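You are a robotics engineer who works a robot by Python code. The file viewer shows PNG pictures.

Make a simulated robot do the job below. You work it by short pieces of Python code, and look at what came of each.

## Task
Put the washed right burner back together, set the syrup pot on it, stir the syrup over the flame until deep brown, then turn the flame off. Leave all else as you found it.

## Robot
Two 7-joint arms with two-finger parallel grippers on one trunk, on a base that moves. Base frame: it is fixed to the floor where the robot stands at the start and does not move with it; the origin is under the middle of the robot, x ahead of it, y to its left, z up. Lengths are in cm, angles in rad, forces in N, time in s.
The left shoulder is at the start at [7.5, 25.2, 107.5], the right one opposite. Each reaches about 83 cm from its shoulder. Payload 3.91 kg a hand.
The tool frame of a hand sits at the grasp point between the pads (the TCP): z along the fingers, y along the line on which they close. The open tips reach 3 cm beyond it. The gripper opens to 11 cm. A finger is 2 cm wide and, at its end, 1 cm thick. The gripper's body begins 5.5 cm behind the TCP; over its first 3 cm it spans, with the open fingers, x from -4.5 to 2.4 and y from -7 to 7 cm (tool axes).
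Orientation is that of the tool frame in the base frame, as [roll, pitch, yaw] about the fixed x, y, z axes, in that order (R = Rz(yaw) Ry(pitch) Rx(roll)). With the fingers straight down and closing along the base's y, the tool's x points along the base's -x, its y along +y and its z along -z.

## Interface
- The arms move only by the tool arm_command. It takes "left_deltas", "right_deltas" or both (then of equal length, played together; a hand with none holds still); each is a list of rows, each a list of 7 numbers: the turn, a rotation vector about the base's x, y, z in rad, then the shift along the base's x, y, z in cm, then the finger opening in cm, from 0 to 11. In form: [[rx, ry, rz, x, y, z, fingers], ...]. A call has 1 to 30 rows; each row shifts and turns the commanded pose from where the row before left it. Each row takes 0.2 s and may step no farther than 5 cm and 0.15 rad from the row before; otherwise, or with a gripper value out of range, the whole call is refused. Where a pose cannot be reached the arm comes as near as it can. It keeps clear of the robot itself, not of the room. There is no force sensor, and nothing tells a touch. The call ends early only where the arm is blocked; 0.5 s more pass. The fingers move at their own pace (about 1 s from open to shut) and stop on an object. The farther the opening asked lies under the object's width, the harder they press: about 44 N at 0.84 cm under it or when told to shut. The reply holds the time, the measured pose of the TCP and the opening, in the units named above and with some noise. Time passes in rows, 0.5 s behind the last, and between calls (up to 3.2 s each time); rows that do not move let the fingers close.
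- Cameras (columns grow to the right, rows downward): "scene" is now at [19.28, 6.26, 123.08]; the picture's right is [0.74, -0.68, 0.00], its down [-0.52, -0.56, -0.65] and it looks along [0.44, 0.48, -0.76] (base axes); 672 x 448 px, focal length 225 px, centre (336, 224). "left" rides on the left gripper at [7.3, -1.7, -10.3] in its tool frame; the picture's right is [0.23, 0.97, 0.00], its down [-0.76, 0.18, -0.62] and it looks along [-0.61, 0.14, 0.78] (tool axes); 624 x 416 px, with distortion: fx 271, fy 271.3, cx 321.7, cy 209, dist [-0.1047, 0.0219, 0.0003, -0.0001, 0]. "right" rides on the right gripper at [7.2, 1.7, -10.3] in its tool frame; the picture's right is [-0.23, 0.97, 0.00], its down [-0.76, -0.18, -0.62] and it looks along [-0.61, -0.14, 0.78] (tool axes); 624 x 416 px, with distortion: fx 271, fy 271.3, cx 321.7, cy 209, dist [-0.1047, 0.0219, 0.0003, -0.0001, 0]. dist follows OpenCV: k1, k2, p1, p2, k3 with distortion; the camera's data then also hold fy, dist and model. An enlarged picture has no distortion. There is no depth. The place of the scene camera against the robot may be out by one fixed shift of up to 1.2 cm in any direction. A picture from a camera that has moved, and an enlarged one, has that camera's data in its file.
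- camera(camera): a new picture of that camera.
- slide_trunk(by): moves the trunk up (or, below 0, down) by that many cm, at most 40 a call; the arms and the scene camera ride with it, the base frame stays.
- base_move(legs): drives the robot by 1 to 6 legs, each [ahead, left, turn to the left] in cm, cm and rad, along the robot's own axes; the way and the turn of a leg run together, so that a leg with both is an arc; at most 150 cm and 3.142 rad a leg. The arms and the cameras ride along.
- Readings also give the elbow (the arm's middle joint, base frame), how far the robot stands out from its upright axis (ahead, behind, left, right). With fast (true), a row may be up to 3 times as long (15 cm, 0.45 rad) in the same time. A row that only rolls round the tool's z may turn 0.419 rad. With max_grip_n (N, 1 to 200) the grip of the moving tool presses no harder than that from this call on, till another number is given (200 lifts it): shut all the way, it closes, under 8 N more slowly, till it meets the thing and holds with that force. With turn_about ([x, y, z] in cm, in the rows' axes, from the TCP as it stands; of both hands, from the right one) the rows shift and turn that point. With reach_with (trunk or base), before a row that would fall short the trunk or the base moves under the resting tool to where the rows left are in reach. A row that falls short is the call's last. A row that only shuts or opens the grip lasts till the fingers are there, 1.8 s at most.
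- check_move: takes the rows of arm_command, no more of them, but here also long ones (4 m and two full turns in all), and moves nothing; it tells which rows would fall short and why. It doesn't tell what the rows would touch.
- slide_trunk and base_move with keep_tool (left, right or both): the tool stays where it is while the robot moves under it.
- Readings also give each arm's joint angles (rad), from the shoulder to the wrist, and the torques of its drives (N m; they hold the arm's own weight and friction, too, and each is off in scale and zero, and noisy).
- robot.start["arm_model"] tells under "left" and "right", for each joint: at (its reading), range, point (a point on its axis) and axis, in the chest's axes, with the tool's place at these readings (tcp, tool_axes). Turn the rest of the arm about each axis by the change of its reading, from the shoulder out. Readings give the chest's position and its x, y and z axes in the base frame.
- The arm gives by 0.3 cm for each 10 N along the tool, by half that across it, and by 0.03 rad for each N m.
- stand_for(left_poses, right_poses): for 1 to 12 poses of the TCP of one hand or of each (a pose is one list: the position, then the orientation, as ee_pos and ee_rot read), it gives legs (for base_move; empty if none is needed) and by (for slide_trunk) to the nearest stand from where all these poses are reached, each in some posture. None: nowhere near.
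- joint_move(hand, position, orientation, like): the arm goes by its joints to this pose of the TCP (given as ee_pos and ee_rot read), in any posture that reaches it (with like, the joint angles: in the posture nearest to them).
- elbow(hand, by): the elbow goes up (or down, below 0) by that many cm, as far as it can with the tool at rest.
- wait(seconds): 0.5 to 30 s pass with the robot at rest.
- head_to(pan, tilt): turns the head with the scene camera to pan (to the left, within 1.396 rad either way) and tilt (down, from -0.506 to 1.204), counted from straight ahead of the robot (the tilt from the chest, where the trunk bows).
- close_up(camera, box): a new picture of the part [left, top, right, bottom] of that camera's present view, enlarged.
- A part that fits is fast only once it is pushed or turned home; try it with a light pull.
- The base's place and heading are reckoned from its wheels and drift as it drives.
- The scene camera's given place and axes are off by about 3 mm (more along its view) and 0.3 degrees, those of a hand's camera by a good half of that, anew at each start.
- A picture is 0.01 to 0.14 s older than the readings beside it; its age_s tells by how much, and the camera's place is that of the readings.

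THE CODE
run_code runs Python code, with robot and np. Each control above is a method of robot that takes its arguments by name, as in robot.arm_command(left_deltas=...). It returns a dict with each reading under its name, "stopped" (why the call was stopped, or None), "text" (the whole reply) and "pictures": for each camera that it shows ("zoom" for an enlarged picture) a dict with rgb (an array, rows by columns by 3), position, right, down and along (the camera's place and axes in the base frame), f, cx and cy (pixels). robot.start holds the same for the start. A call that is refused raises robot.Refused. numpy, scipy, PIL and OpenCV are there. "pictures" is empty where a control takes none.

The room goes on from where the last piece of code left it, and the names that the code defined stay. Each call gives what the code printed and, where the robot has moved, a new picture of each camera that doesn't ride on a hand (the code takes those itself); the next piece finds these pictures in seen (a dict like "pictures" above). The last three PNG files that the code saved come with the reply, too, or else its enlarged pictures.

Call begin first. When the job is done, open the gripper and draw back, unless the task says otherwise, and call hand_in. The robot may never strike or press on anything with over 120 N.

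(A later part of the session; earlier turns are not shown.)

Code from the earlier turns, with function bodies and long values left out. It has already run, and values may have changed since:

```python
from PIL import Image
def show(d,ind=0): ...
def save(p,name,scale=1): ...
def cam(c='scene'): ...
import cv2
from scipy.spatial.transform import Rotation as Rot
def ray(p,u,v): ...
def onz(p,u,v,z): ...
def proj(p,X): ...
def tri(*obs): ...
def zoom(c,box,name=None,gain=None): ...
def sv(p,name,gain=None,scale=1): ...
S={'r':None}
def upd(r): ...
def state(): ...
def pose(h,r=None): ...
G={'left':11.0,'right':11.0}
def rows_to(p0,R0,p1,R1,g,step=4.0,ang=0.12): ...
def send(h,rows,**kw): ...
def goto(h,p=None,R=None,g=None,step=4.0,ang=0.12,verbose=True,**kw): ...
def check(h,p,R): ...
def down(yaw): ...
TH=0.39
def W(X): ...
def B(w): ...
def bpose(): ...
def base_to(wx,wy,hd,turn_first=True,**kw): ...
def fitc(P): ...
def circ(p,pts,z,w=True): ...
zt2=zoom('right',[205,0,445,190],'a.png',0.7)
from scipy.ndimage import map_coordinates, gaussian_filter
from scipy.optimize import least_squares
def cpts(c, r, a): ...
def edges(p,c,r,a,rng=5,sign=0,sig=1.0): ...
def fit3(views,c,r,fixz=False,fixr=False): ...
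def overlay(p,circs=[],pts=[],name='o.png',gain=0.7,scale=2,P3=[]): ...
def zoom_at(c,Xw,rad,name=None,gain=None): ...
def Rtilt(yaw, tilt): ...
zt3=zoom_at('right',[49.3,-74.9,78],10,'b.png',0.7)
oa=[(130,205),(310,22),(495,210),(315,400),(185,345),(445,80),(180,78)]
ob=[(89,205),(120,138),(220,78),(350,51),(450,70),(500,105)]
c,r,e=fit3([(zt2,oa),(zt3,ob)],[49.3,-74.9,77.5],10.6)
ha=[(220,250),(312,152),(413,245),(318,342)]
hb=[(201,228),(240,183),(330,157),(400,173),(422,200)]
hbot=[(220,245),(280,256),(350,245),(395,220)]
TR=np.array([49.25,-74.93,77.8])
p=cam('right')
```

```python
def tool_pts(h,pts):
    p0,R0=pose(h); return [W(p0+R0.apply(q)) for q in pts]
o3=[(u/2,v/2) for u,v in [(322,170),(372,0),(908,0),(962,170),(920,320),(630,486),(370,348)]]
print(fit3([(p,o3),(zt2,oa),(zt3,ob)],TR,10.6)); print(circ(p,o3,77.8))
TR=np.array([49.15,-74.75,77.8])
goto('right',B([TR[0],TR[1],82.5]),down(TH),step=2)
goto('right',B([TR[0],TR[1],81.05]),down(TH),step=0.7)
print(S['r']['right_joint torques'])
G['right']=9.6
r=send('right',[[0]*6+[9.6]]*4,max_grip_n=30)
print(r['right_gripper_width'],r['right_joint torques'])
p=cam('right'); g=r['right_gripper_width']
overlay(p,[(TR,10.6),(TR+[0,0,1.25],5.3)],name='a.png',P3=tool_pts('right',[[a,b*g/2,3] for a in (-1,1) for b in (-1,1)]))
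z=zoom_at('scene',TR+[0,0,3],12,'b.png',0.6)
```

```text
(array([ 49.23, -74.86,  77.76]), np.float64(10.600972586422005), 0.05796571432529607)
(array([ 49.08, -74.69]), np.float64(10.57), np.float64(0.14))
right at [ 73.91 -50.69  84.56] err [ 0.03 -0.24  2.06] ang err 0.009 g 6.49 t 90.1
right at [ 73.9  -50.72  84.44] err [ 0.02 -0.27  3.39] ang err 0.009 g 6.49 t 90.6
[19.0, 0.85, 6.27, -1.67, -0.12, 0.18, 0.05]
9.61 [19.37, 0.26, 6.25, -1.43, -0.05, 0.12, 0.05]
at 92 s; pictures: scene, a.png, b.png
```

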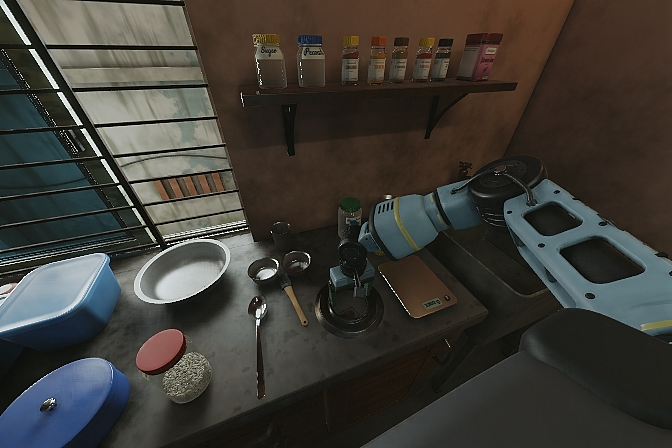

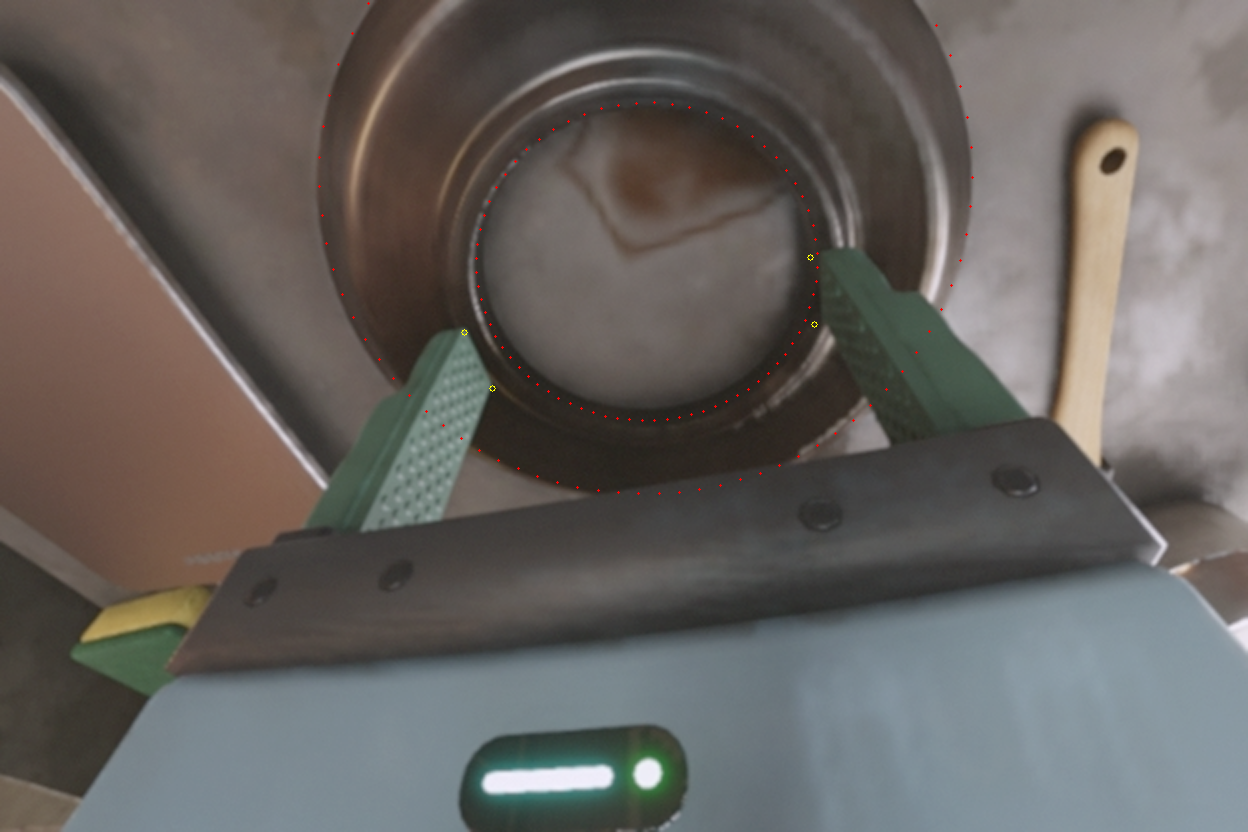

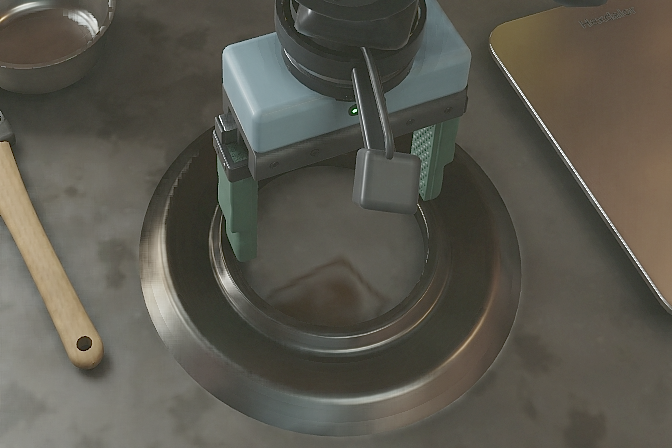

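```python
print(S['r']['text'])
goto('right',B([TR[0],TR[1],88]),down(TH),g=6.5)
r=upd(robot.slide_trunk(by=-12,keep_tool='right'))
print(r['text'])
print(check('right',B([TR[0],TR[1],80.5]),down(TH)))
```

```text
t: 92.0
left_ee_pos: [28.89, -1.56, 113.9]
left_ee_rot: [3.135, 0.004, -2.71]
left_gripper_width: 10.99
left_joint angles: [0.585, 1.911, -0.019, 2.285, 1.981, -1.546, 0.663]
left_joint torques: [5.56, 11.69, 6.3, -2.07, 0.16, 0.0, -0.32]
left_elbow: [-1.68, 2.78, 132.23]
right_ee_pos: [73.91, -50.72, 84.44]
right_ee_rot: [3.139, 0.008, -2.754]
right_gripper_width: 9.61
right_joint angles: [-1.157, 2.566, 0.864, 1.566, 1.672, -0.915, 0.97]
right_joint torques: [19.37, 0.26, 6.25, -1.43, -0.05, 0.12, 0.05]
right_elbow: [65.82, -74.13, 121.7]
right joints allow a turn about the tool's z of: [1.92, -3.84]
trunk travel left (down, up): [-46.4, 5.0]
robot x, y, heading: [18.05, -50.08, 0.432]
stands out: [55.8, 28.0, 64.5, 49.5]
chest position: [20.11, -49.41, 121.5]
chest axes: [[0.8638, 0.3959, -0.3117], [-0.4167, 0.909, 0.0], [0.2833, 0.1299, 0.9502]]
head pan, tilt: [-0.4, 0.651]
right at [ 74.15 -50.46  88.21] err [ 0.27 -0.01  0.21] ang err 0.005 g 6.5 t 93.2
t: 95.5
left_ee_pos: [28.88, -1.55, 101.72]
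left_ee_rot: [3.135, 0.006, -2.71]
left_gripper_width: 10.99
left_joint angles: [1.058, 1.998, -0.241, 2.372, 2.042, -1.513, 0.628]
left_joint torques: [3.64, 9.96, 5.56, -2.03, 0.05, 0.05, -0.26]
left_elbow: [-2.0, 1.49, 121.06]
right_ee_pos: [74.11, -50.49, 88.23]
right_ee_rot: [3.141, 0.003, -2.756]
right_gripper_width: 6.5
right_joint angles: [-0.637, 2.393, 1.012, 1.852, 1.778, -1.227, 1.03]
right_joint torques: [16.65, 2.63, 7.12, -2.32, -0.15, 0.2, 0.01]
right_elbow: [66.79, -78.92, 116.88]
trunk travel left (down, up): [-34.4, 17.0]
robot x, y, heading: [18.05, -50.08, 0.432]
stands out: [55.8, 30.7, 63.8, 53.8]
chest position: [23.39, -48.09, 109.37]
chest axes: [[0.7798, 0.3575, -0.5139], [-0.4167, 0.909, 0.0], [0.4672, 0.2141, 0.8578]]
head pan, tilt: [-0.4, 0.651]
every row is in reach
at 95 s; pictures: scene
```

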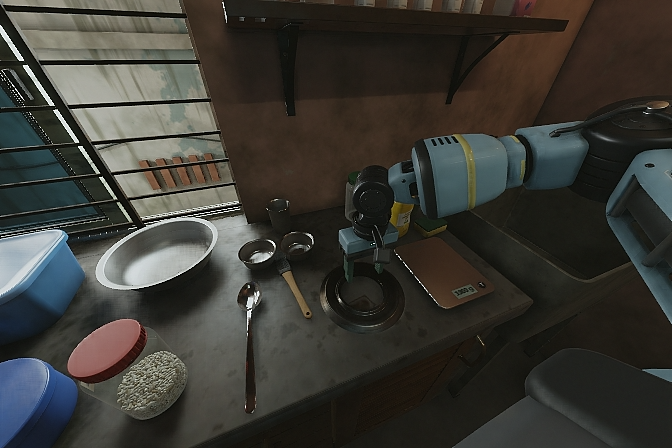

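```python
goto('right',B([TR[0],TR[1],83]),down(TH),step=2.5)
goto('right',B([TR[0],TR[1],81.05]),down(TH),step=0.7)
print(S['r']['right_joint torques'])
if abs(pose('right')[0][2]-81.05)<0.3:
    G['right']=9.6
    r=send('right',[[0]*6+[9.6]]*4,max_grip_n=30)
    print(r['right_gripper_width'],r['right_joint torques'],r['right_ee_pos'])
p=cam('right'); g=r['right_gripper_width']
overlay(p,[(TR,10.6),(TR+[0,0,1.25],5.3)],name='a.png',P3=tool_pts('right',[[a,b*g/2,3] for a in (-1,1) for b in (-1,1)]))
z=zoom_at('scene',TR+[0,0,3],12,'b.png',0.6)
```

```text
right at [ 73.66 -50.4   82.65] err [-0.22  0.05 -0.35] ang err 0.007 g 6.5 t 96.4
right at [ 73.81 -50.3   81.23] err [-0.07  0.15  0.18] ang err 0.006 g 6.5 t 97.4
[17.61, 1.76, 6.94, -1.26, -0.13, 0.13, 0.09]
8.84 [17.83, 1.55, 7.09, -1.43, -0.03, 0.15, 0.05] [73.8, -50.31, 81.23]
at 105 s; pictures: scene, a.png, b.png
```

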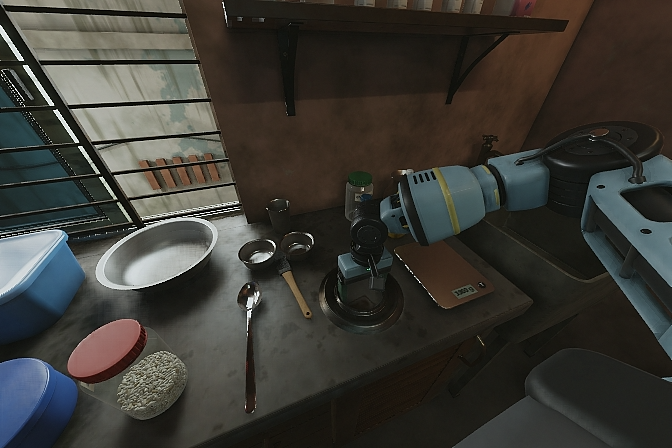

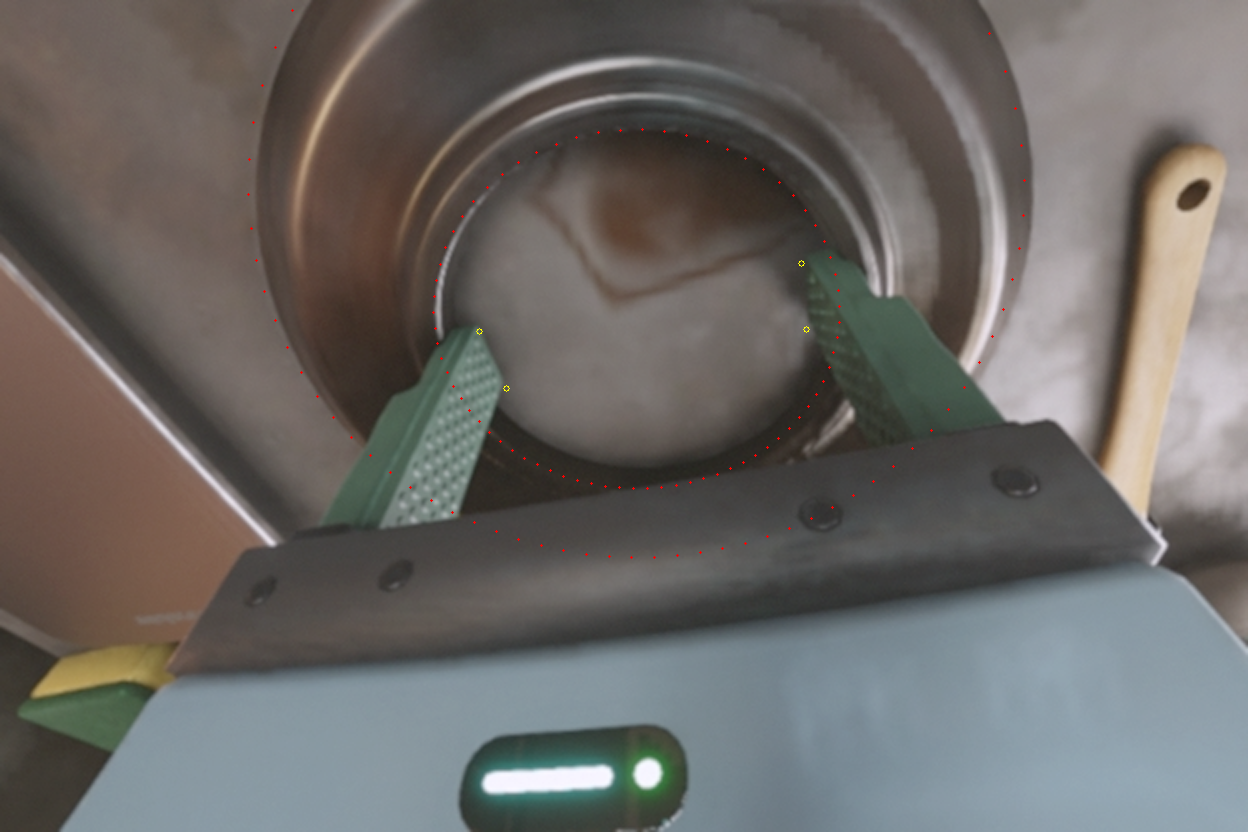

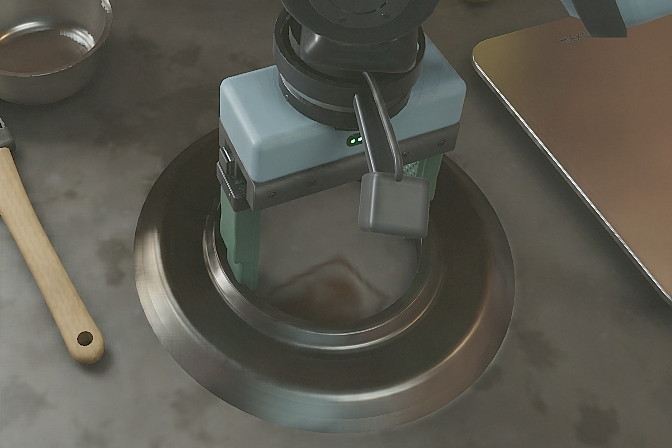

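```python
p_hold0=p
r=send('right',[[0,0,0,0,0,0.75,9.6]]*4)
print(r['right_gripper_width'],r['right_ee_pos'])
p=cam('right'); sv(p,'a.png',0.7,1.5)
z=zoom_at('scene',TR+[0,0,3],12,'b.png',0.6)
```

```text
8.84 [73.99, -50.46, 84.34]
at 111 s; pictures: scene, a.png, b.png
```

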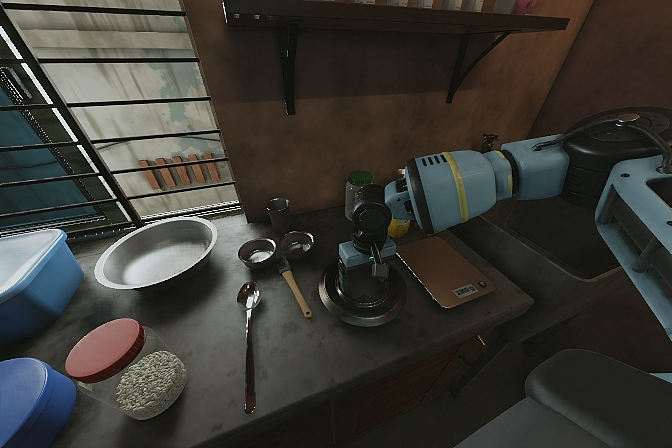

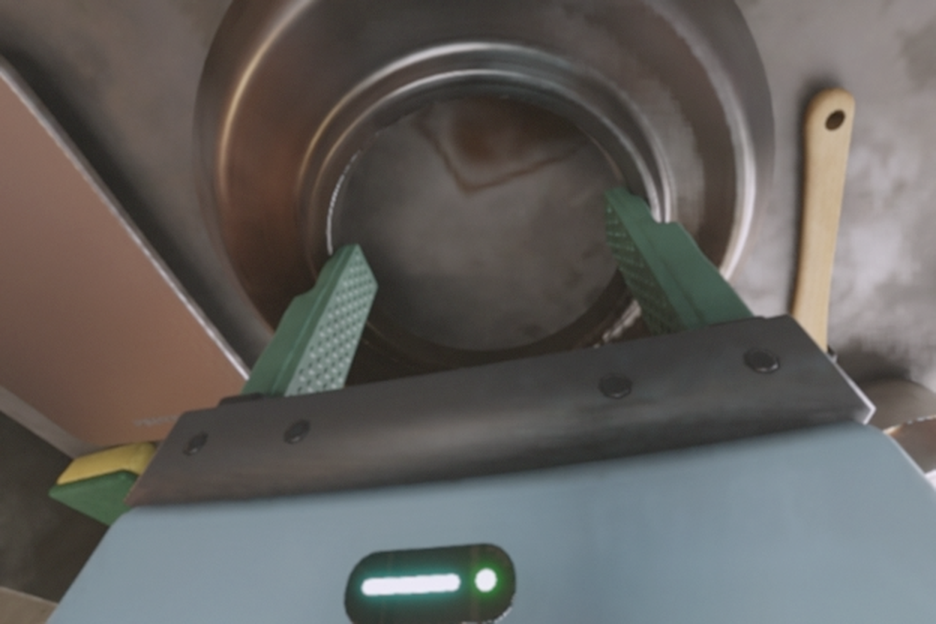

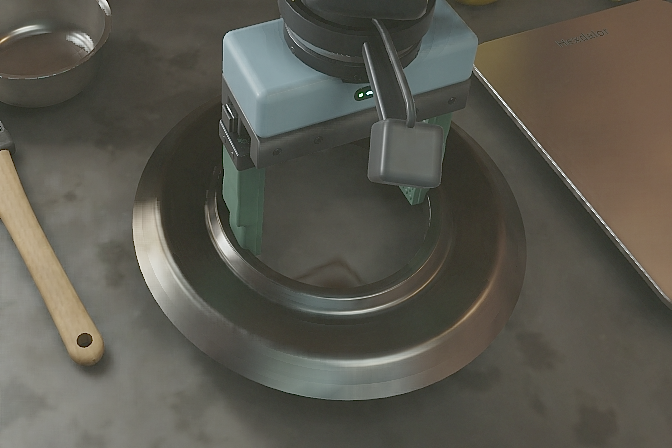

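```python
goto('right',B([TR[0],TR[1],95]),down(TH),step=2.5)
goto('right',B([47,-68,104]),down(TH),step=2.5)
p0_,R0_=pose('left'); goto('left',p0_+[0,0,10])
p=cam('right'); sv(p,'a.png',0.7)
base_to(-1,26,TH)
robot.head_to(pan=0,tilt=0.6)
p=cam('right'); sv(p,'b.png',0.7)
print(S['r']['text'])
```

```text
right at [ 73.89 -50.65  95.03] err [ 0.01 -0.2   0.03] ang err 0.006 g 8.84 t 114.1
right at [ 69.51 -44.77 103.77] err [ 0.19  0.25 -0.23] ang err 0.004 g 8.84 t 115.7
left at [ 28.66  -1.57 112.13] err [-0.22 -0.02  0.45] ang err 0.000 g 10.99 t 117.0
base W [-0.   25.19] hd 0.37 t 126.4
t: 126.4
left_ee_pos: [3.99, 71.74, 111.93]
left_ee_rot: [3.137, 0.005, -2.769]
left_gripper_width: 10.99
left_joint angles: [0.981, 2.121, 0.065, 2.164, 2.288, -1.695, 0.536]
left_joint torques: [3.92, 10.53, 5.08, -3.54, 0.18, -0.05, -0.33]
left_elbow: [-26.21, 74.45, 125.32]
right_ee_pos: [41.98, 26.21, 103.62]
right_ee_rot: [-3.138, -0.002, -2.812]
right_gripper_width: 8.84
right_joint angles: [-0.38, 2.55, 1.168, 1.782, 2.084, -1.466, 1.091]
right_joint torques: [16.88, 1.13, 7.26, -3.96, -0.07, 0.12, 0.04]
right_elbow: [34.74, -3.61, 124.33]
trunk travel left (down, up): [-34.3, 17.1]
robot x, y, heading: [-9.58, 23.3, 0.37]
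stands out: [53.9, 30.8, 61.5, 48.9]
chest position: [-4.1, 25.61, 108.96]
chest axes: [[0.7978, 0.309, -0.5177], [-0.361, 0.9326, 0.0002], [0.4829, 0.1867, 0.8556]]
head pan, tilt: [-0.4, 0.651]
at 128 s; pictures: scene, a.png, b.png
```

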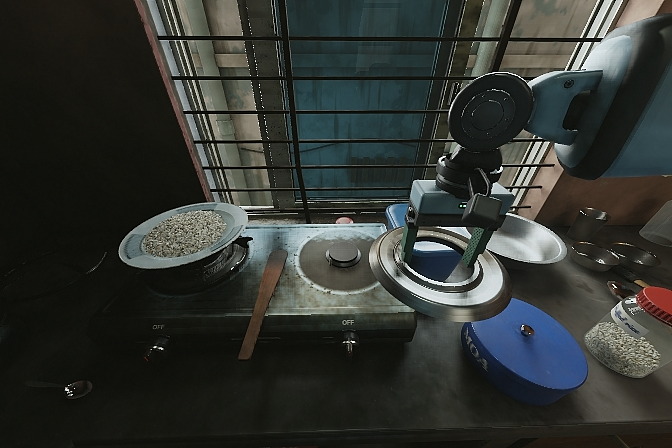

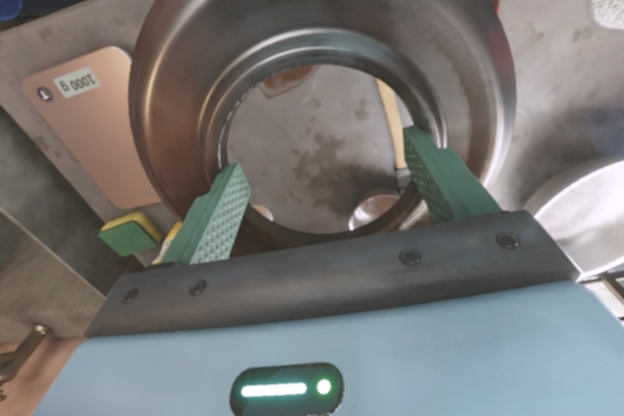

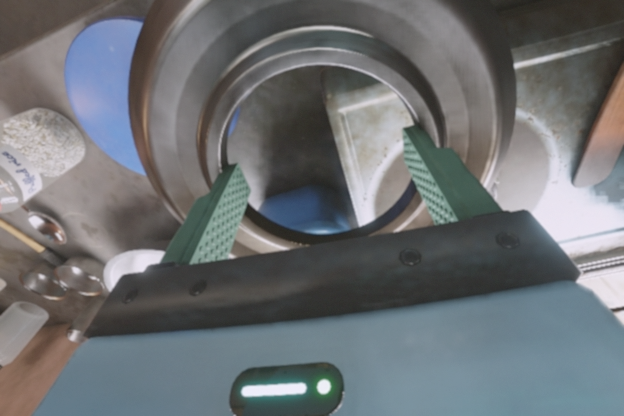

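```python
zb1=zoom_at('scene',[67.7,21.1,87],7,'a.png',0.8)
print(check('right',B([67.7,21.1,89]),down(TH)))
goto('right',B([55,18,103]),down(TH),step=3)
goto('right',B([67,21,97]),down(TH),step=2.5)
pb=cam('right'); zb2=zoom('right',[210,50,450,250],'b.png',0.8)
```

```text
right hand would fall short: row 2, 3, 4, 5, 6, 7, 8, 9, 10 (row 2: joint 2 at its end (1 is at the shoulder); short by 2.2 cm and 0.0 rad; another posture of the arm reaches the last pose; with reach_with the robot looks for a place from which the rows are in reach)
right at [ 42.31  28.17 103.52] err [-1.72 -9.39  0.52] ang err 0.050 g 8.79 t 132.6
right at [ 42.39  28.17 103.6 ] err [-11.59 -16.73   6.6 ] ang err 0.050 g 8.79 t 133.5
at 134 s; pictures: scene, a.png, b.png
```

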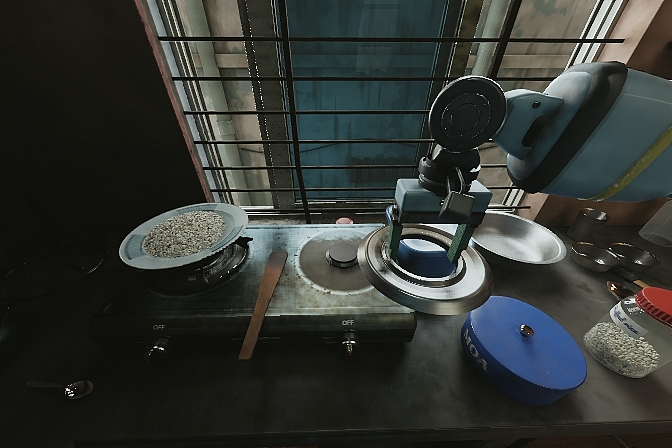

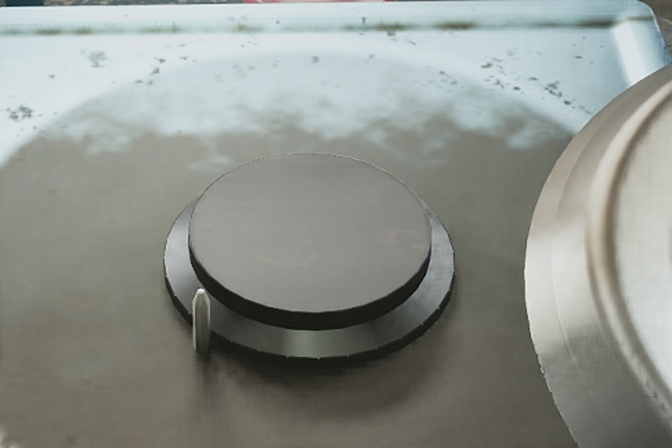

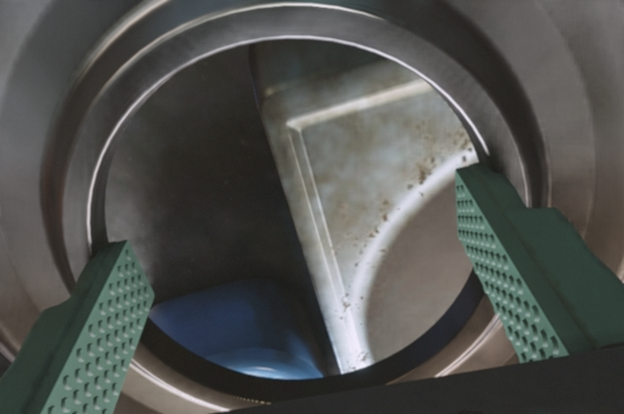

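```python
AM=robot.start['arm_model']
def fk(h,q,chest=None,allp=False):
    m=AM[h]; R=Rot.identity(); t=np.zeros(3); pts=[]
    for i in range(7):
        P=np.array(m['point'][i]); a=np.array(m['axis'][i]); a/=np.linalg.norm(a)
        pts.append(R.apply(P)+t)
        Ri=Rot.from_rotvec(a*(q[i]-m['at'][i]))
        t=R.apply(P-Ri.apply(P))+t; R=R*Ri
    p=R.apply(m['tcp'])+t; Rt=R*Rot.from_matrix(np.array(m['tool_axes']).T)
    cp,ca=chest or (np.array(S['r']['chest position']),np.array(S['r']['chest axes']))
    Rc=Rot.from_matrix(np.array(ca).T)
    if allp: return Rc.apply(p)+cp,Rc*Rt,Rc.apply(np.array(pts))+cp
    return Rc.apply(p)+cp,Rc*Rt
def jq(h): return np.array(S['r'][h+'_joint angles'])
print(fk('right',jq('right'))[0],pose('right')[0],jq('right'))
r=upd(robot.elbow(hand='right',by=-12))
print(r['text'])
print(check('right',B([67.7,21.1,89]),down(TH)))
```

```text
[ 42.4   28.02 103.51] [ 42.39  28.17 103.6 ] [-0.71  2.56  1.58  1.72  1.86 -1.72  1.19]
t: 136.8
left_ee_pos: [4.0, 71.8, 112.07]
left_ee_rot: [3.137, 0.005, -2.769]
left_gripper_width: 10.99
left_joint angles: [0.979, 2.119, 0.063, 2.168, 2.285, -1.693, 0.538]
left_joint torques: [4.09, 10.31, 5.41, -3.84, 0.17, -0.02, -0.34]
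left_elbow: [-26.31, 74.18, 125.12]
right_ee_pos: [42.41, 28.17, 103.58]
right_ee_rot: [-3.137, -0.003, -2.801]
right_gripper_width: 8.83
right_joint angles: [-0.712, 2.56, 1.585, 1.721, 1.862, -1.717, 1.192]
right_joint torques: [18.35, 0.57, 7.88, -2.26, -0.04, 0.12, 0.05]
right_elbow: [38.12, -1.79, 117.36]
right hand out of reach, approached as far as the arm can: row 1
trunk travel left (down, up): [-34.3, 17.1]
robot x, y, heading: [-9.58, 23.31, 0.37]
stands out: [54.9, 30.7, 61.6, 47.4]
chest position: [-4.11, 25.42, 109.15]
chest axes: [[0.7986, 0.3092, -0.5163], [-0.361, 0.9326, 0.0], [0.4815, 0.1864, 0.8564]]
head pan, tilt: [0.0, 0.602]
right hand would fall short: row 1, 2, 3, 4, 5, 6, 7, 8, 9, 10 (row 1: joint 2 at its end (1 is at the shoulder); short by 2.3 cm and 0.017 rad; another posture of the arm reaches the last pose; with reach_with the robot looks for a place from which the rows are in reach)
at 137 s; pictures: scene
```

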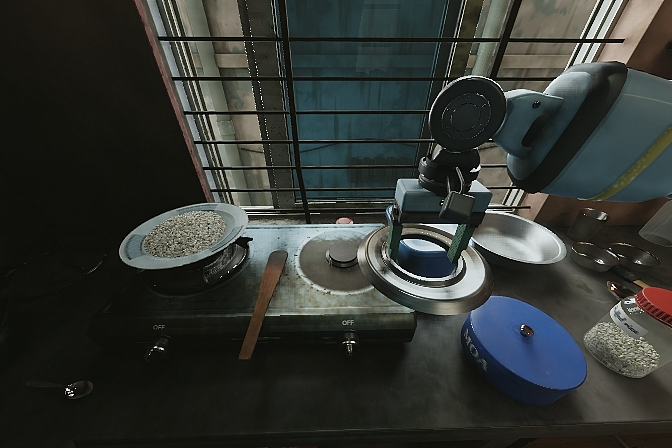

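```python
def ik(h,p,R,q0,chest=None,w=0.02,margin=0.0,qref=None):
    rg=np.array(AM[h]['range']); lo=rg[:,0]+margin; hi=rg[:,1]-margin
    q0=np.clip(q0,lo+1e-4,hi-1e-4); qr=q0 if qref is None else qref
    def res(q):
        pp,RR=fk(h,q,chest); return np.r_[pp-p,30*(RR*R.inv()).as_rotvec(),w*(q-qr)]
    s=least_squares(res,q0,bounds=(lo,hi),max_nfev=60)
    return s.x,np.linalg.norm(s.fun[:6])
def marg(h,q):
    rg=np.array(AM[h]['range']); return np.minimum(q-rg[:,0],rg[:,1]-q)
def postures(h,p,R,n=25,chest=None,seed=0,pr=True):
    rs=np.random.RandomState(seed); rg=np.array(AM[h]['range']); out=[]
    for i in range(n):
        q,e=ik(h,p,R,rs.uniform(rg[:,0],rg[:,1])*0.8,chest)
        if e<0.1 and all(np.abs(q-o).max()>0.15 for o in out): out.append(q)
    out.sort(key=lambda q:-marg(h,q).min())
    if pr:
        for q in out[:10]: print(q,'margin %.2f'%marg(h,q).min(),'elbow',W(fk(h,q,chest,True)[2][3]))
    return out
o=postures('right',B([67.7,21.1,89]),down(TH))
print()
o=postures('right',B([55,5,104]),down(TH))
```

```text
[ 2.16 -0.25 -1.93  0.25 -1.2   1.52 -2.68] margin 0.16 elbow [ 38.88  10.   108.43]
[ 2.05 -0.25 -1.07  0.25 -2.09  1.63 -2.69] margin 0.15 elbow [ 38.87  10.05 107.55]
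[ 2.18 -0.26 -2.12  0.25 -1.    1.5  -2.69] margin 0.15 elbow [ 38.86  10.09 108.61]
[ 2.02 -0.29 -0.64  0.23  0.62 -1.67  0.41] margin 0.11 elbow [ 38.71  10.54 107.52]
[ 2.   -0.32 -0.39  0.23  0.36 -1.68  0.38] margin 0.08 elbow [ 38.66  10.68 107.46]
[ 2.   -0.35 -0.14  0.23  0.1  -1.69  0.35] margin 0.06 elbow [ 38.6   10.84 107.44]
[ 2.   -0.39  0.32  0.22 -0.36 -1.68  0.3 ] margin 0.01 elbow [ 38.51  11.09 107.5 ]
[ 2.07 -0.4   0.86  0.12  2.26  1.61 -2.85] margin 0.00 elbow [ 38.85  10.09 108.76]
[ 2.05 -0.4   0.68  0.14 -0.7  -1.63  0.29] margin 0.00 elbow [ 38.73  10.46 108.6 ]

[ 2.42  0.61 -1.57  1.52 -1.33  1.75 -2.22] margin 0.26 elbow [ 34.45 -17.2  116.81]
[ 2.31  0.6  -1.41  1.52 -1.42  1.85 -2.2 ] margin 0.16 elbow [ 35.24 -17.04 114.2 ]
[-0.85  2.55  1.76  1.52  1.71 -1.86  0.94] margin 0.02 elbow [ 35.37 -16.96 113.79]
[-0.51  2.57  1.25  1.52  2.   -1.57  0.86] margin 0.00 elbow [ 32.83 -16.43 121.81]
[-0.51  2.57  1.25  1.52 -1.14  1.57 -2.29] margin 0.00 elbow [ 32.8  -16.43 121.86]
[ 2.14  0.55 -1.15  1.52  1.57 -2.01  0.95] margin 0.00 elbow [ 36.43 -15.96 110.02]
[ 2.14  0.55 -1.15  1.52 -1.57  2.01 -2.19] margin 0.00 elbow [ 36.42 -15.98 110.02]
at 137 s; pictures: none, as the robot has not moved
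```

```python
base_to(2,25,TH+0.5,keep_tool='right')
print(S['r']['text'])
print(check('right',B([67.7,21.1,89]),down(TH)))
robot.head_to(pan=-0.5,tilt=0.6)
```

```text
base W [ 2.21 25.17] hd 0.905 t 147.3
t: 147.3
left_ee_pos: [-20.52, 72.4, 111.99]
left_ee_rot: [3.135, 0.003, -2.234]
left_gripper_width: 10.99
left_joint angles: [0.979, 2.119, 0.061, 2.169, 2.283, -1.691, 0.538]
left_joint torques: [3.28, 9.87, 5.63, -3.72, 0.22, -0.06, -0.31]
left_elbow: [-48.05, 59.28, 125.37]
right_ee_pos: [42.47, 28.01, 103.38]
right_ee_rot: [-3.141, 0.001, -2.801]
right_gripper_width: 8.83
right_joint angles: [-0.571, 1.707, 1.611, 2.278, 1.953, -1.899, 1.473]
right_joint torques: [8.24, 4.9, 6.22, -2.89, -0.03, 0.11, 0.0]
right_elbow: [46.56, -0.42, 111.57]
trunk travel left (down, up): [-34.5, 16.9]
robot x, y, heading: [-7.52, 24.12, 0.905]
stands out: [39.2, 30.7, 61.5, 64.6]
chest position: [-3.87, 28.53, 109.23]
chest axes: [[0.5286, 0.6738, -0.5163], [-0.7867, 0.6174, 0.0003], [0.3189, 0.406, 0.8564]]
head pan, tilt: [0.0, 0.602]
every row is in reach
at 149 s; pictures: scene
```

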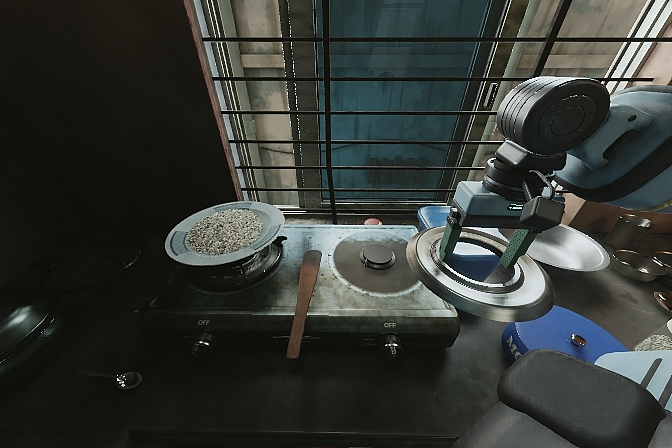

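```python
zb1=zoom_at('scene',[67.7,21.1,87],7,'a.png',0.8)
goto('right',B([60,19,102]),down(TH),step=2.5)
goto('right',B([67.5,21,96]),down(TH),step=2.5)
pb=cam('right'); zb2=zoom('right',[210,50,450,250],'b.png',0.8)
print(S['r']['right_joint angles'])
```

```text
right at [ 48.3   40.57 102.07] err [0.03 0.19 0.07] ang err 0.007 g 8.83 t 153.9
right at [54.33 44.66 95.9 ] err [-0.12 -0.43 -0.1 ] ang err 0.004 g 8.83 t 155.4
[-0.789, 2.155, 1.443, 1.609, 1.707, -1.637, 1.133]
at 156 s; pictures: scene, a.png, b.png
```

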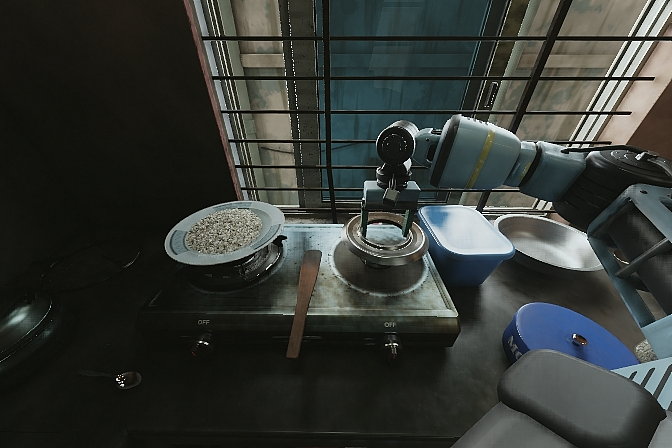

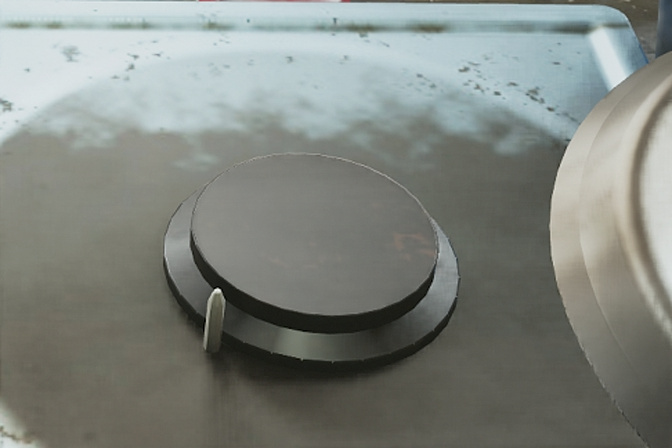

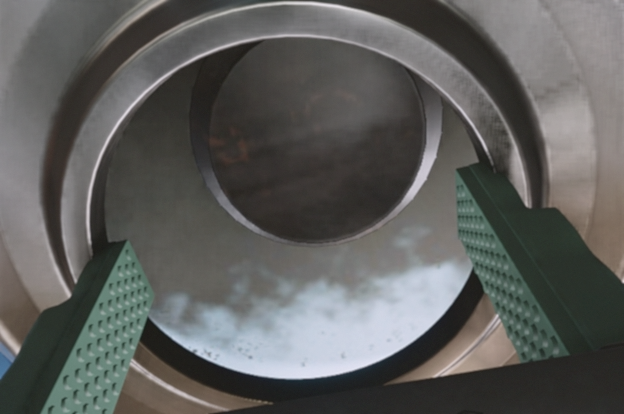

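```python
ta=[(209,130),(260,42),(425,125),(385,215),(315,243),(235,205)]
tb=[(191,225),(300,152),(438,245),(335,315),(240,291),(400,299)]
for z in (87,87.5,88): print(z,circ(zb2,ta,z),circ(zb1,tb,z))
fa=[(190,110),(442,115),(425,183),(210,190)]
fb=[(164,250),(459,285),(330,361),(420,340),(185,305)]
for z in (86.3,86.7,87): print('fl',z,circ(zb2,fa,z),circ(zb1,fb,z))
tcp=W(pose('right')[0]); print('tcp',tcp)
hh=[(105,185),(131,117),(200,58),(300,37),(400,62),(470,128)]
for dz in (-2.0,-2.2,-2.4): print('hole',dz,circ(zb2,hh,tcp[2]+dz))
hb_=[(320,378),(230,368),(410,340),(160,328),(470,272)]
for dz in (-3.2,-3.4,-3.6): print('holeb',dz,circ(zb2,hb_,tcp[2]+dz))
print(W(onz(zb1,218,289,88.4)),W(onz(zb1,211,351,86.1)))
```

```text
87 (array([66.79, 21.76]), np.float64(3.86), np.float64(0.05)) (array([67.82, 21.81]), np.float64(3.8), np.float64(0.03))
87.5 (array([66.62, 21.78]), np.float64(3.76), np.float64(0.05)) (array([67.25, 21.94]), np.float64(3.75), np.float64(0.03))
88 (array([66.44, 21.8 ]), np.float64(3.66), np.float64(0.04)) (array([66.69, 22.07]), np.float64(3.7), np.float64(0.03))
fl 86.3 (array([66.69, 21.78]), np.float64(4.61), np.float64(0.03)) (array([67.37, 21.92]), np.float64(4.58), np.float64(0.07))
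fl 86.7 (array([66.56, 21.79]), np.float64(4.52), np.float64(0.03)) (array([66.93, 22.02]), np.float64(4.53), np.float64(0.07))
fl 87 (array([66.46, 21.8 ]), np.float64(4.45), np.float64(0.03)) (array([66.6, 22.1]), np.float64(4.5), np.float64(0.07))
tcp [67.23 20.65 95.9 ]
hole -2.0 (array([66.92, 20.96]), np.float64(4.99), np.float64(0.03))
hole -2.2 (array([67.03, 20.93]), np.float64(5.07), np.float64(0.03))
hole -2.4 (array([67.14, 20.91]), np.float64(5.15), np.float64(0.03))
holeb -3.2 (array([67.35, 20.78]), np.float64(5.27), np.float64(0.07))
holeb -3.4 (array([67.46, 20.76]), np.float64(5.35), np.float64(0.07))
holeb -3.6 (array([67.57, 20.73]), np.float64(5.43), np.float64(0.08))
[63.59 25.28 88.4 ] [63.38 25.33 86.1 ]
at 156 s; pictures: none, as the robot has not moved
```

```python
def fine(h,p,R,tol=0.08,n=3,**kw):
    for i in range(n):
        p0,R0=pose(h)
        if np.linalg.norm(p0-p)<tol and (R0*R.inv()).magnitude()<0.006: break
        goto(h,p,R,verbose=False,**kw)
    p0,R0=pose(h); print(h,'fine W',W(p0),'err',W(p0-p),'ang %.3f'%(R0*R.inv()).magnitude(),'g',S['r'][h+'_gripper_width'],'t',S['r']['t'])
goto('right',B([66.6,21.65,92.4]),down(TH),step=1.5)
fine('right',B([66.6,21.65,92.4]),down(TH))
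zb2=zoom('right',[210,50,450,250],'b.png',0.8)
z=zoom_at('scene',[66.6,21.8,88],10,'a.png',0.8)
```

```text
right at [53.44 45.72 92.29] err [ 0.07  0.38 -0.11] ang err 0.002 g 8.83 t 159.3
right fine W [66.61 21.72 92.44] err [0.01 0.07 0.04] ang 0.004 g 8.83 t 160.9
at 162 s; pictures: scene, b.png, a.png
```

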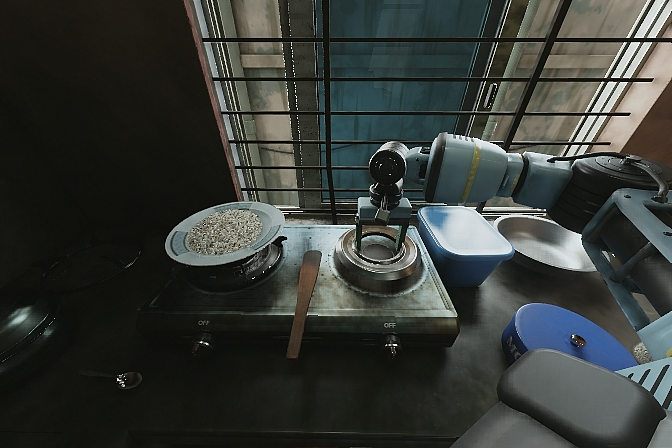

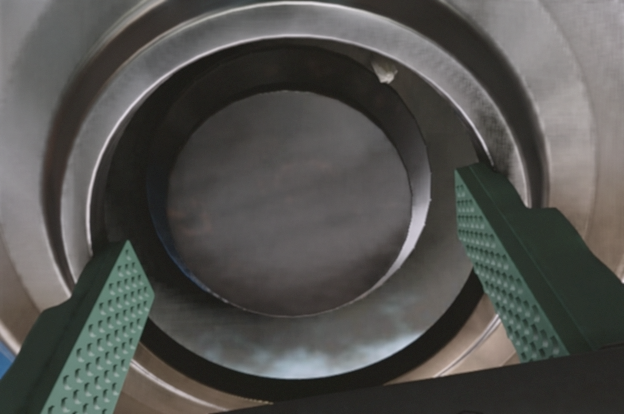

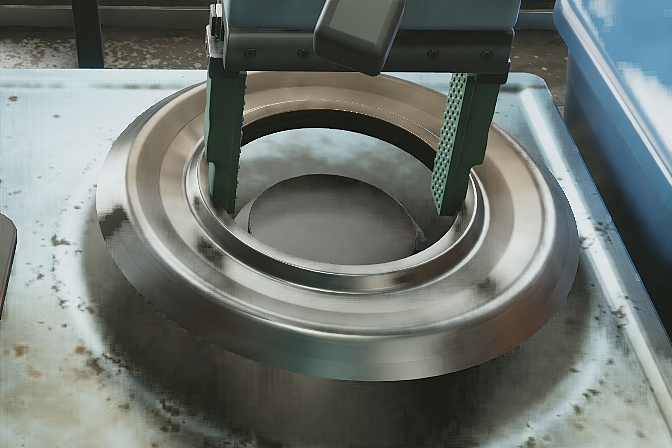

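```python
ta2=[(166,205),(290,90),(412,200),(295,316),(200,125),(380,280)]
for z in (87.5,87.8,88): print(z,circ(zb2,ta2,z))
print('ign',W(onz(zb2,387,78,88.4)))
for z in (91.2,90.3,89.8):
    goto('right',B([66.6,21.65,z]),down(TH),step=0.5)
    print(S['r']['right_joint torques'])
zb3=zoom('right',[210,50,450,250],'b.png',0.8)
z=zoom_at('scene',[66.6,21.8,88],10,'a.png',0.8)
```

```text
87.5 (array([66.68, 21.88]), np.float64(3.79), np.float64(0.01))
87.8 (array([66.53, 21.92]), np.float64(3.72), np.float64(0.01))
88 (array([66.44, 21.94]), np.float64(3.67), np.float64(0.01))
ign [63.06 25.25 88.4 ]
right at [53.38 45.38 91.28] err [0.01 0.04 0.08] ang err 0.002 g 8.83 t 165.4
[17.53, 2.1, 8.44, -1.17, -0.05, 0.13, 0.05]
right at [53.28 45.19 90.32] err [-0.09 -0.15  0.02] ang err 0.006 g 8.83 t 166.3
[17.01, 1.15, 8.41, -0.88, -0.05, 0.16, -0.01]
right at [53.29 45.41 89.86] err [-0.08  0.07  0.06] ang err 0.006 g 8.83 t 167.3
[17.3, 2.21, 8.18, -1.45, -0.02, 0.16, 0.0]
at 169 s; pictures: scene, b.png, a.png
```

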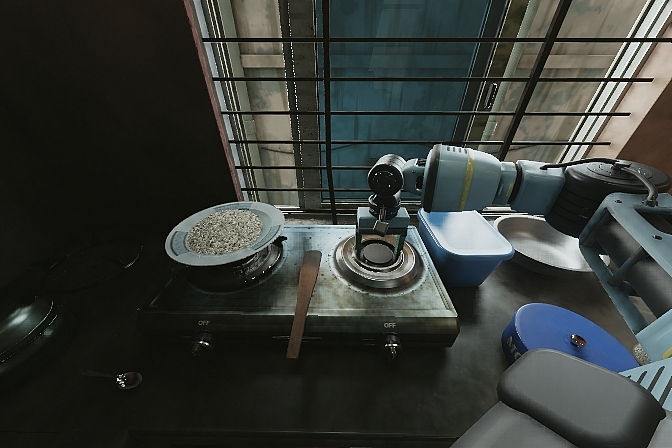

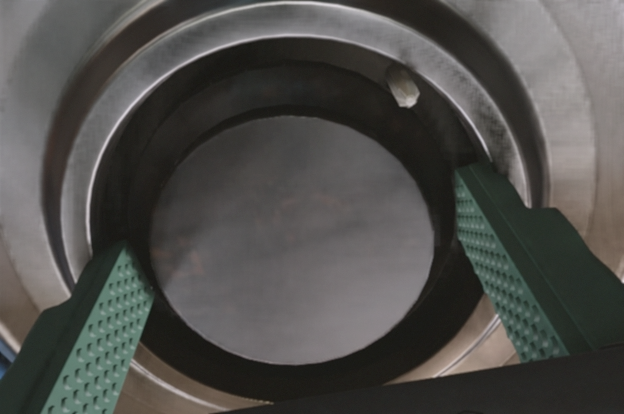

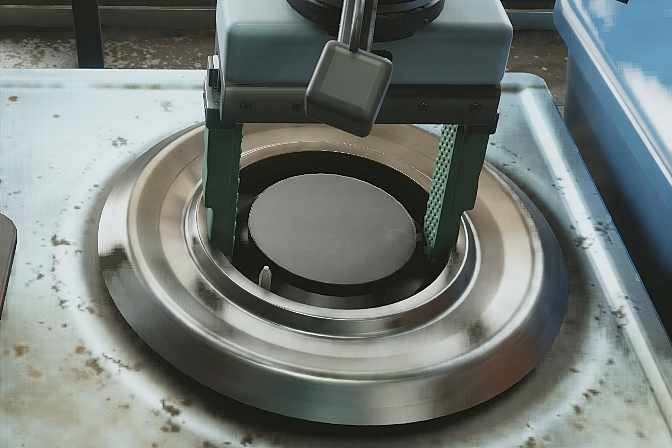

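```python
goto('right',B([66.55,21.7,89.5]),down(TH),step=0.3)
print(S['r']['right_joint torques'])
G['right']=8.0
r=send('right',[[0]*6+[8.0]]*2); print(r['right_gripper_width'])
goto('right',B([66.55,21.7,93]),down(TH),step=1)
goto('right',B([64,21.7,103]),down(TH),step=3)
zb3=zoom_at('right',[66.6,21.8,87],12,'b.png',0.8)
z=zoom_at('scene',[66.6,21.8,87],10,'a.png',0.8)
```

```text
right at [53.55 45.42 89.75] err [0.25 0.05 0.25] ang err 0.005 g 8.83 t 171.5
[15.55, 1.47, 7.1, -1.11, 0.02, 0.23, 0.04]
7.96
right at [53.09 45.37 92.48] err [-0.21 -0.   -0.52] ang err 0.005 g 7.91 t 173.7
right at [ 50.85  44.46 103.14] err [-0.09  0.06  0.14] ang err 0.003 g 7.91 t 175.0
at 175 s; pictures: scene, b.png, a.png
```

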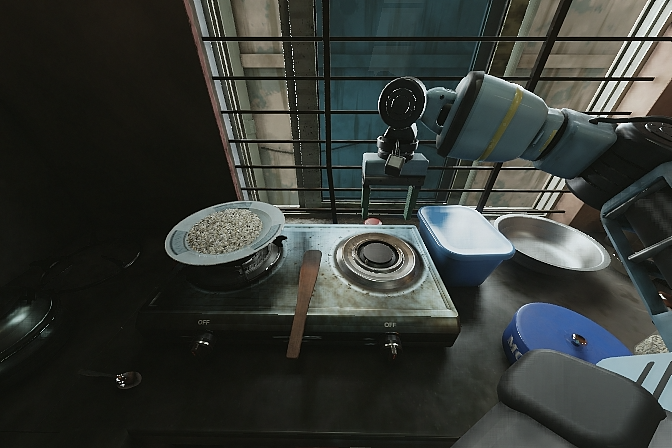

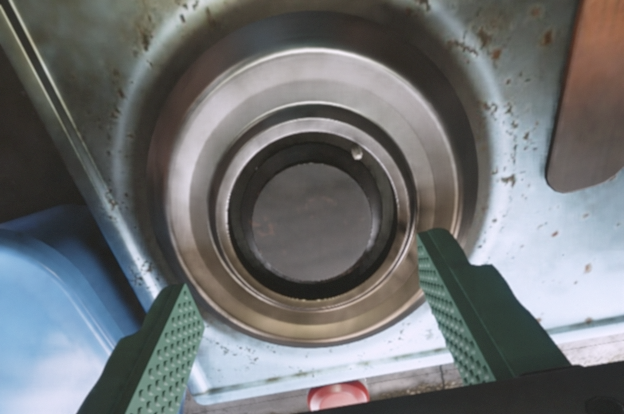

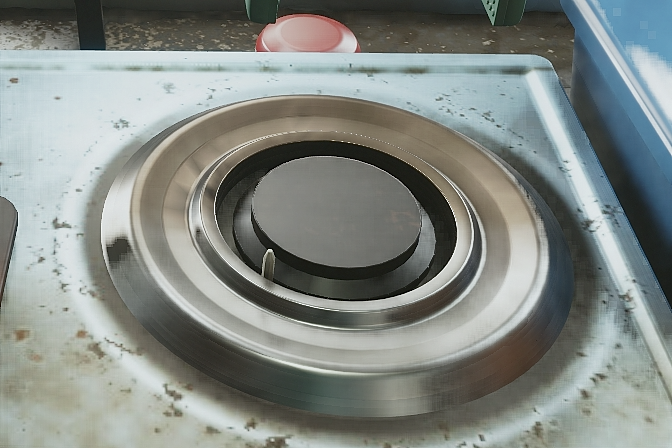

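```python
print(fit3([(z,[(101,232),(335,416),(574,275),(160,345),(500,380),(150,142)]),(zb3,[(147,180),(310,10),(478,170),(200,55),(430,62)])],[66.6,21.8,86.1],10.6))
def rel(ahead,left,z):
    x,y,h=bpose(); return np.array([x+ahead*np.cos(h)-left*np.sin(h),y+ahead*np.sin(h)+left*np.cos(h),z])
goto('right',rel(38,-35,108),down(bpose()[2]),g=11)
base_to(-18,25,TH+1.95,turn_first=False)
robot.head_to(pan=-0.38,tilt=0.55)
CAP=np.array([-19.1,98.6,77.8])
zc1=zoom_at('scene',CAP,7,'a.png',0.5)
print(check('right',B(CAP+[0,0,3]),down(TH+1.57)))
```

```text
(array([66.47, 22.04, 86.73]), np.float64(10.314496442210606), 0.10125217078600635)
right at [ 43.67  32.2  107.9 ] err [ 0.2  -0.19 -0.1 ] ang err 0.005 g 11.01 t 176.4
base W [-18.3   24.69] hd 2.357 t 181.4
right hand would fall short: row 9, 10 (row 9: joint 2 at its end (1 is at the shoulder); short by 0.4 cm and 0.0 rad; another posture of the arm reaches the last pose; with reach_with the robot looks for a place from which the rows are in reach)
at 182 s; pictures: scene, a.png
```

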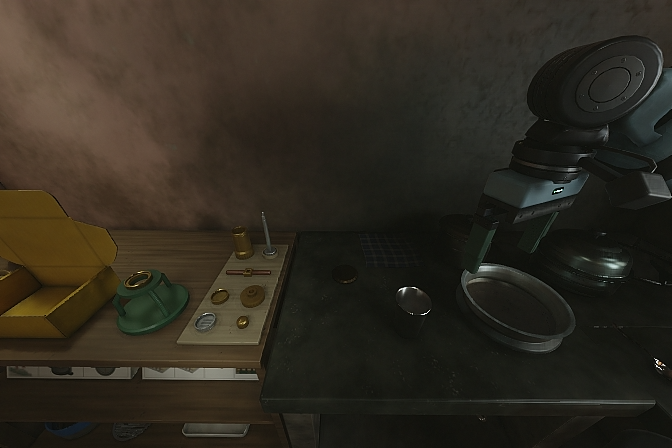

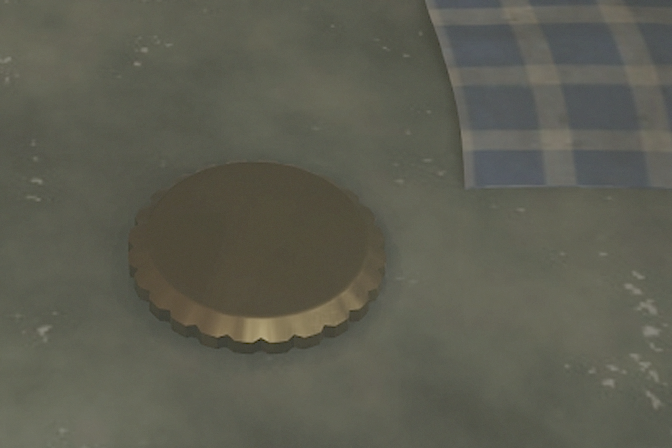

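```python
print('edge',W(onz(seen['scene'],400,400,77.8)),W(onz(seen['scene'],262,400,77.8)))
base_to(-21,32,TH+1.95)
YC=TH+1.57+0.3
print(check('right',B(CAP+[0,0,3]),down(YC)))
goto('right',B([-15,85,103]),down(YC))
goto('right',B([-20,96,92]),down(YC),step=3)
pc=cam('right'); sv(pc,'b.png',0.7)
zc2=zoom_at('right',CAP,6,'a.png',0.6)
```

```text
edge [-12.23  65.55  77.8 ] [-37.34  65.16  77.8 ]
base W [-20.73  31.59] hd 2.344 t 184.4
every row is in reach
right at [-46.32  72.86 103.23] err [-0.13 -0.05  0.23] ang err 0.008 g 11.01 t 185.8
right at [-54.92  81.41  91.68] err [ 0.08  0.22 -0.32] ang err 0.001 g 11.01 t 187.7
at 188 s; pictures: scene, b.png, a.png
```

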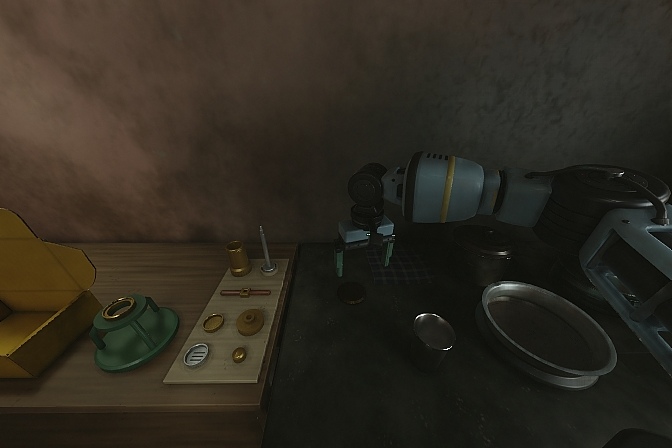

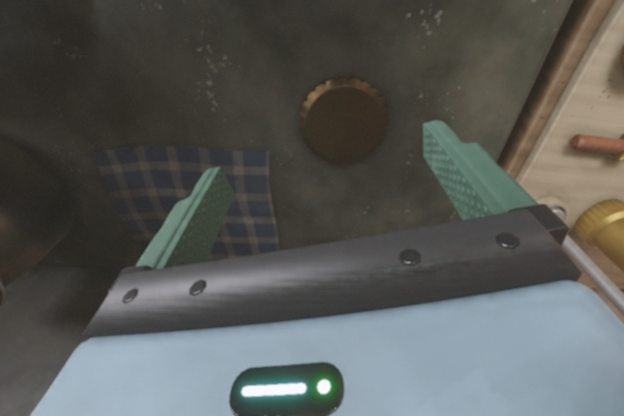

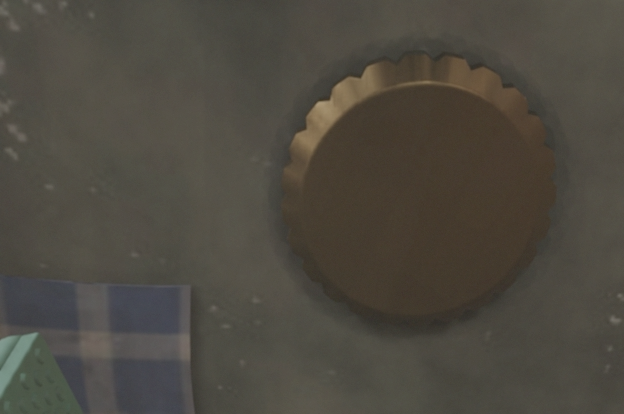

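```python
ca=[(302,200),(420,83),(537,190),(420,314),(335,120),(505,275)]
co=[(282,195),(425,55),(555,185),(320,103),(520,97)]
print(circ(zc2,ca,79),circ(zc2,co,78.5))
goto('right',B([-18,88,87]),down(YC),step=3)
zc3=zoom_at('right',[-22,98.3,78.3],6,'a.png',0.6)
zc4=zoom_at('scene',[-22,98.3,78.3],6,'b.png',0.5)
```

```text
(array([-22.09,  97.65]), np.float64(3.39), np.float64(0.03)) (array([-22.09,  97.7 ]), np.float64(3.97), np.float64(0.02))
right at [-49.85  74.35  87.38] err [ 0.25 -0.2   0.38] ang err 0.005 g 11.01 t 188.9
at 189 s; pictures: scene, a.png, b.png
```

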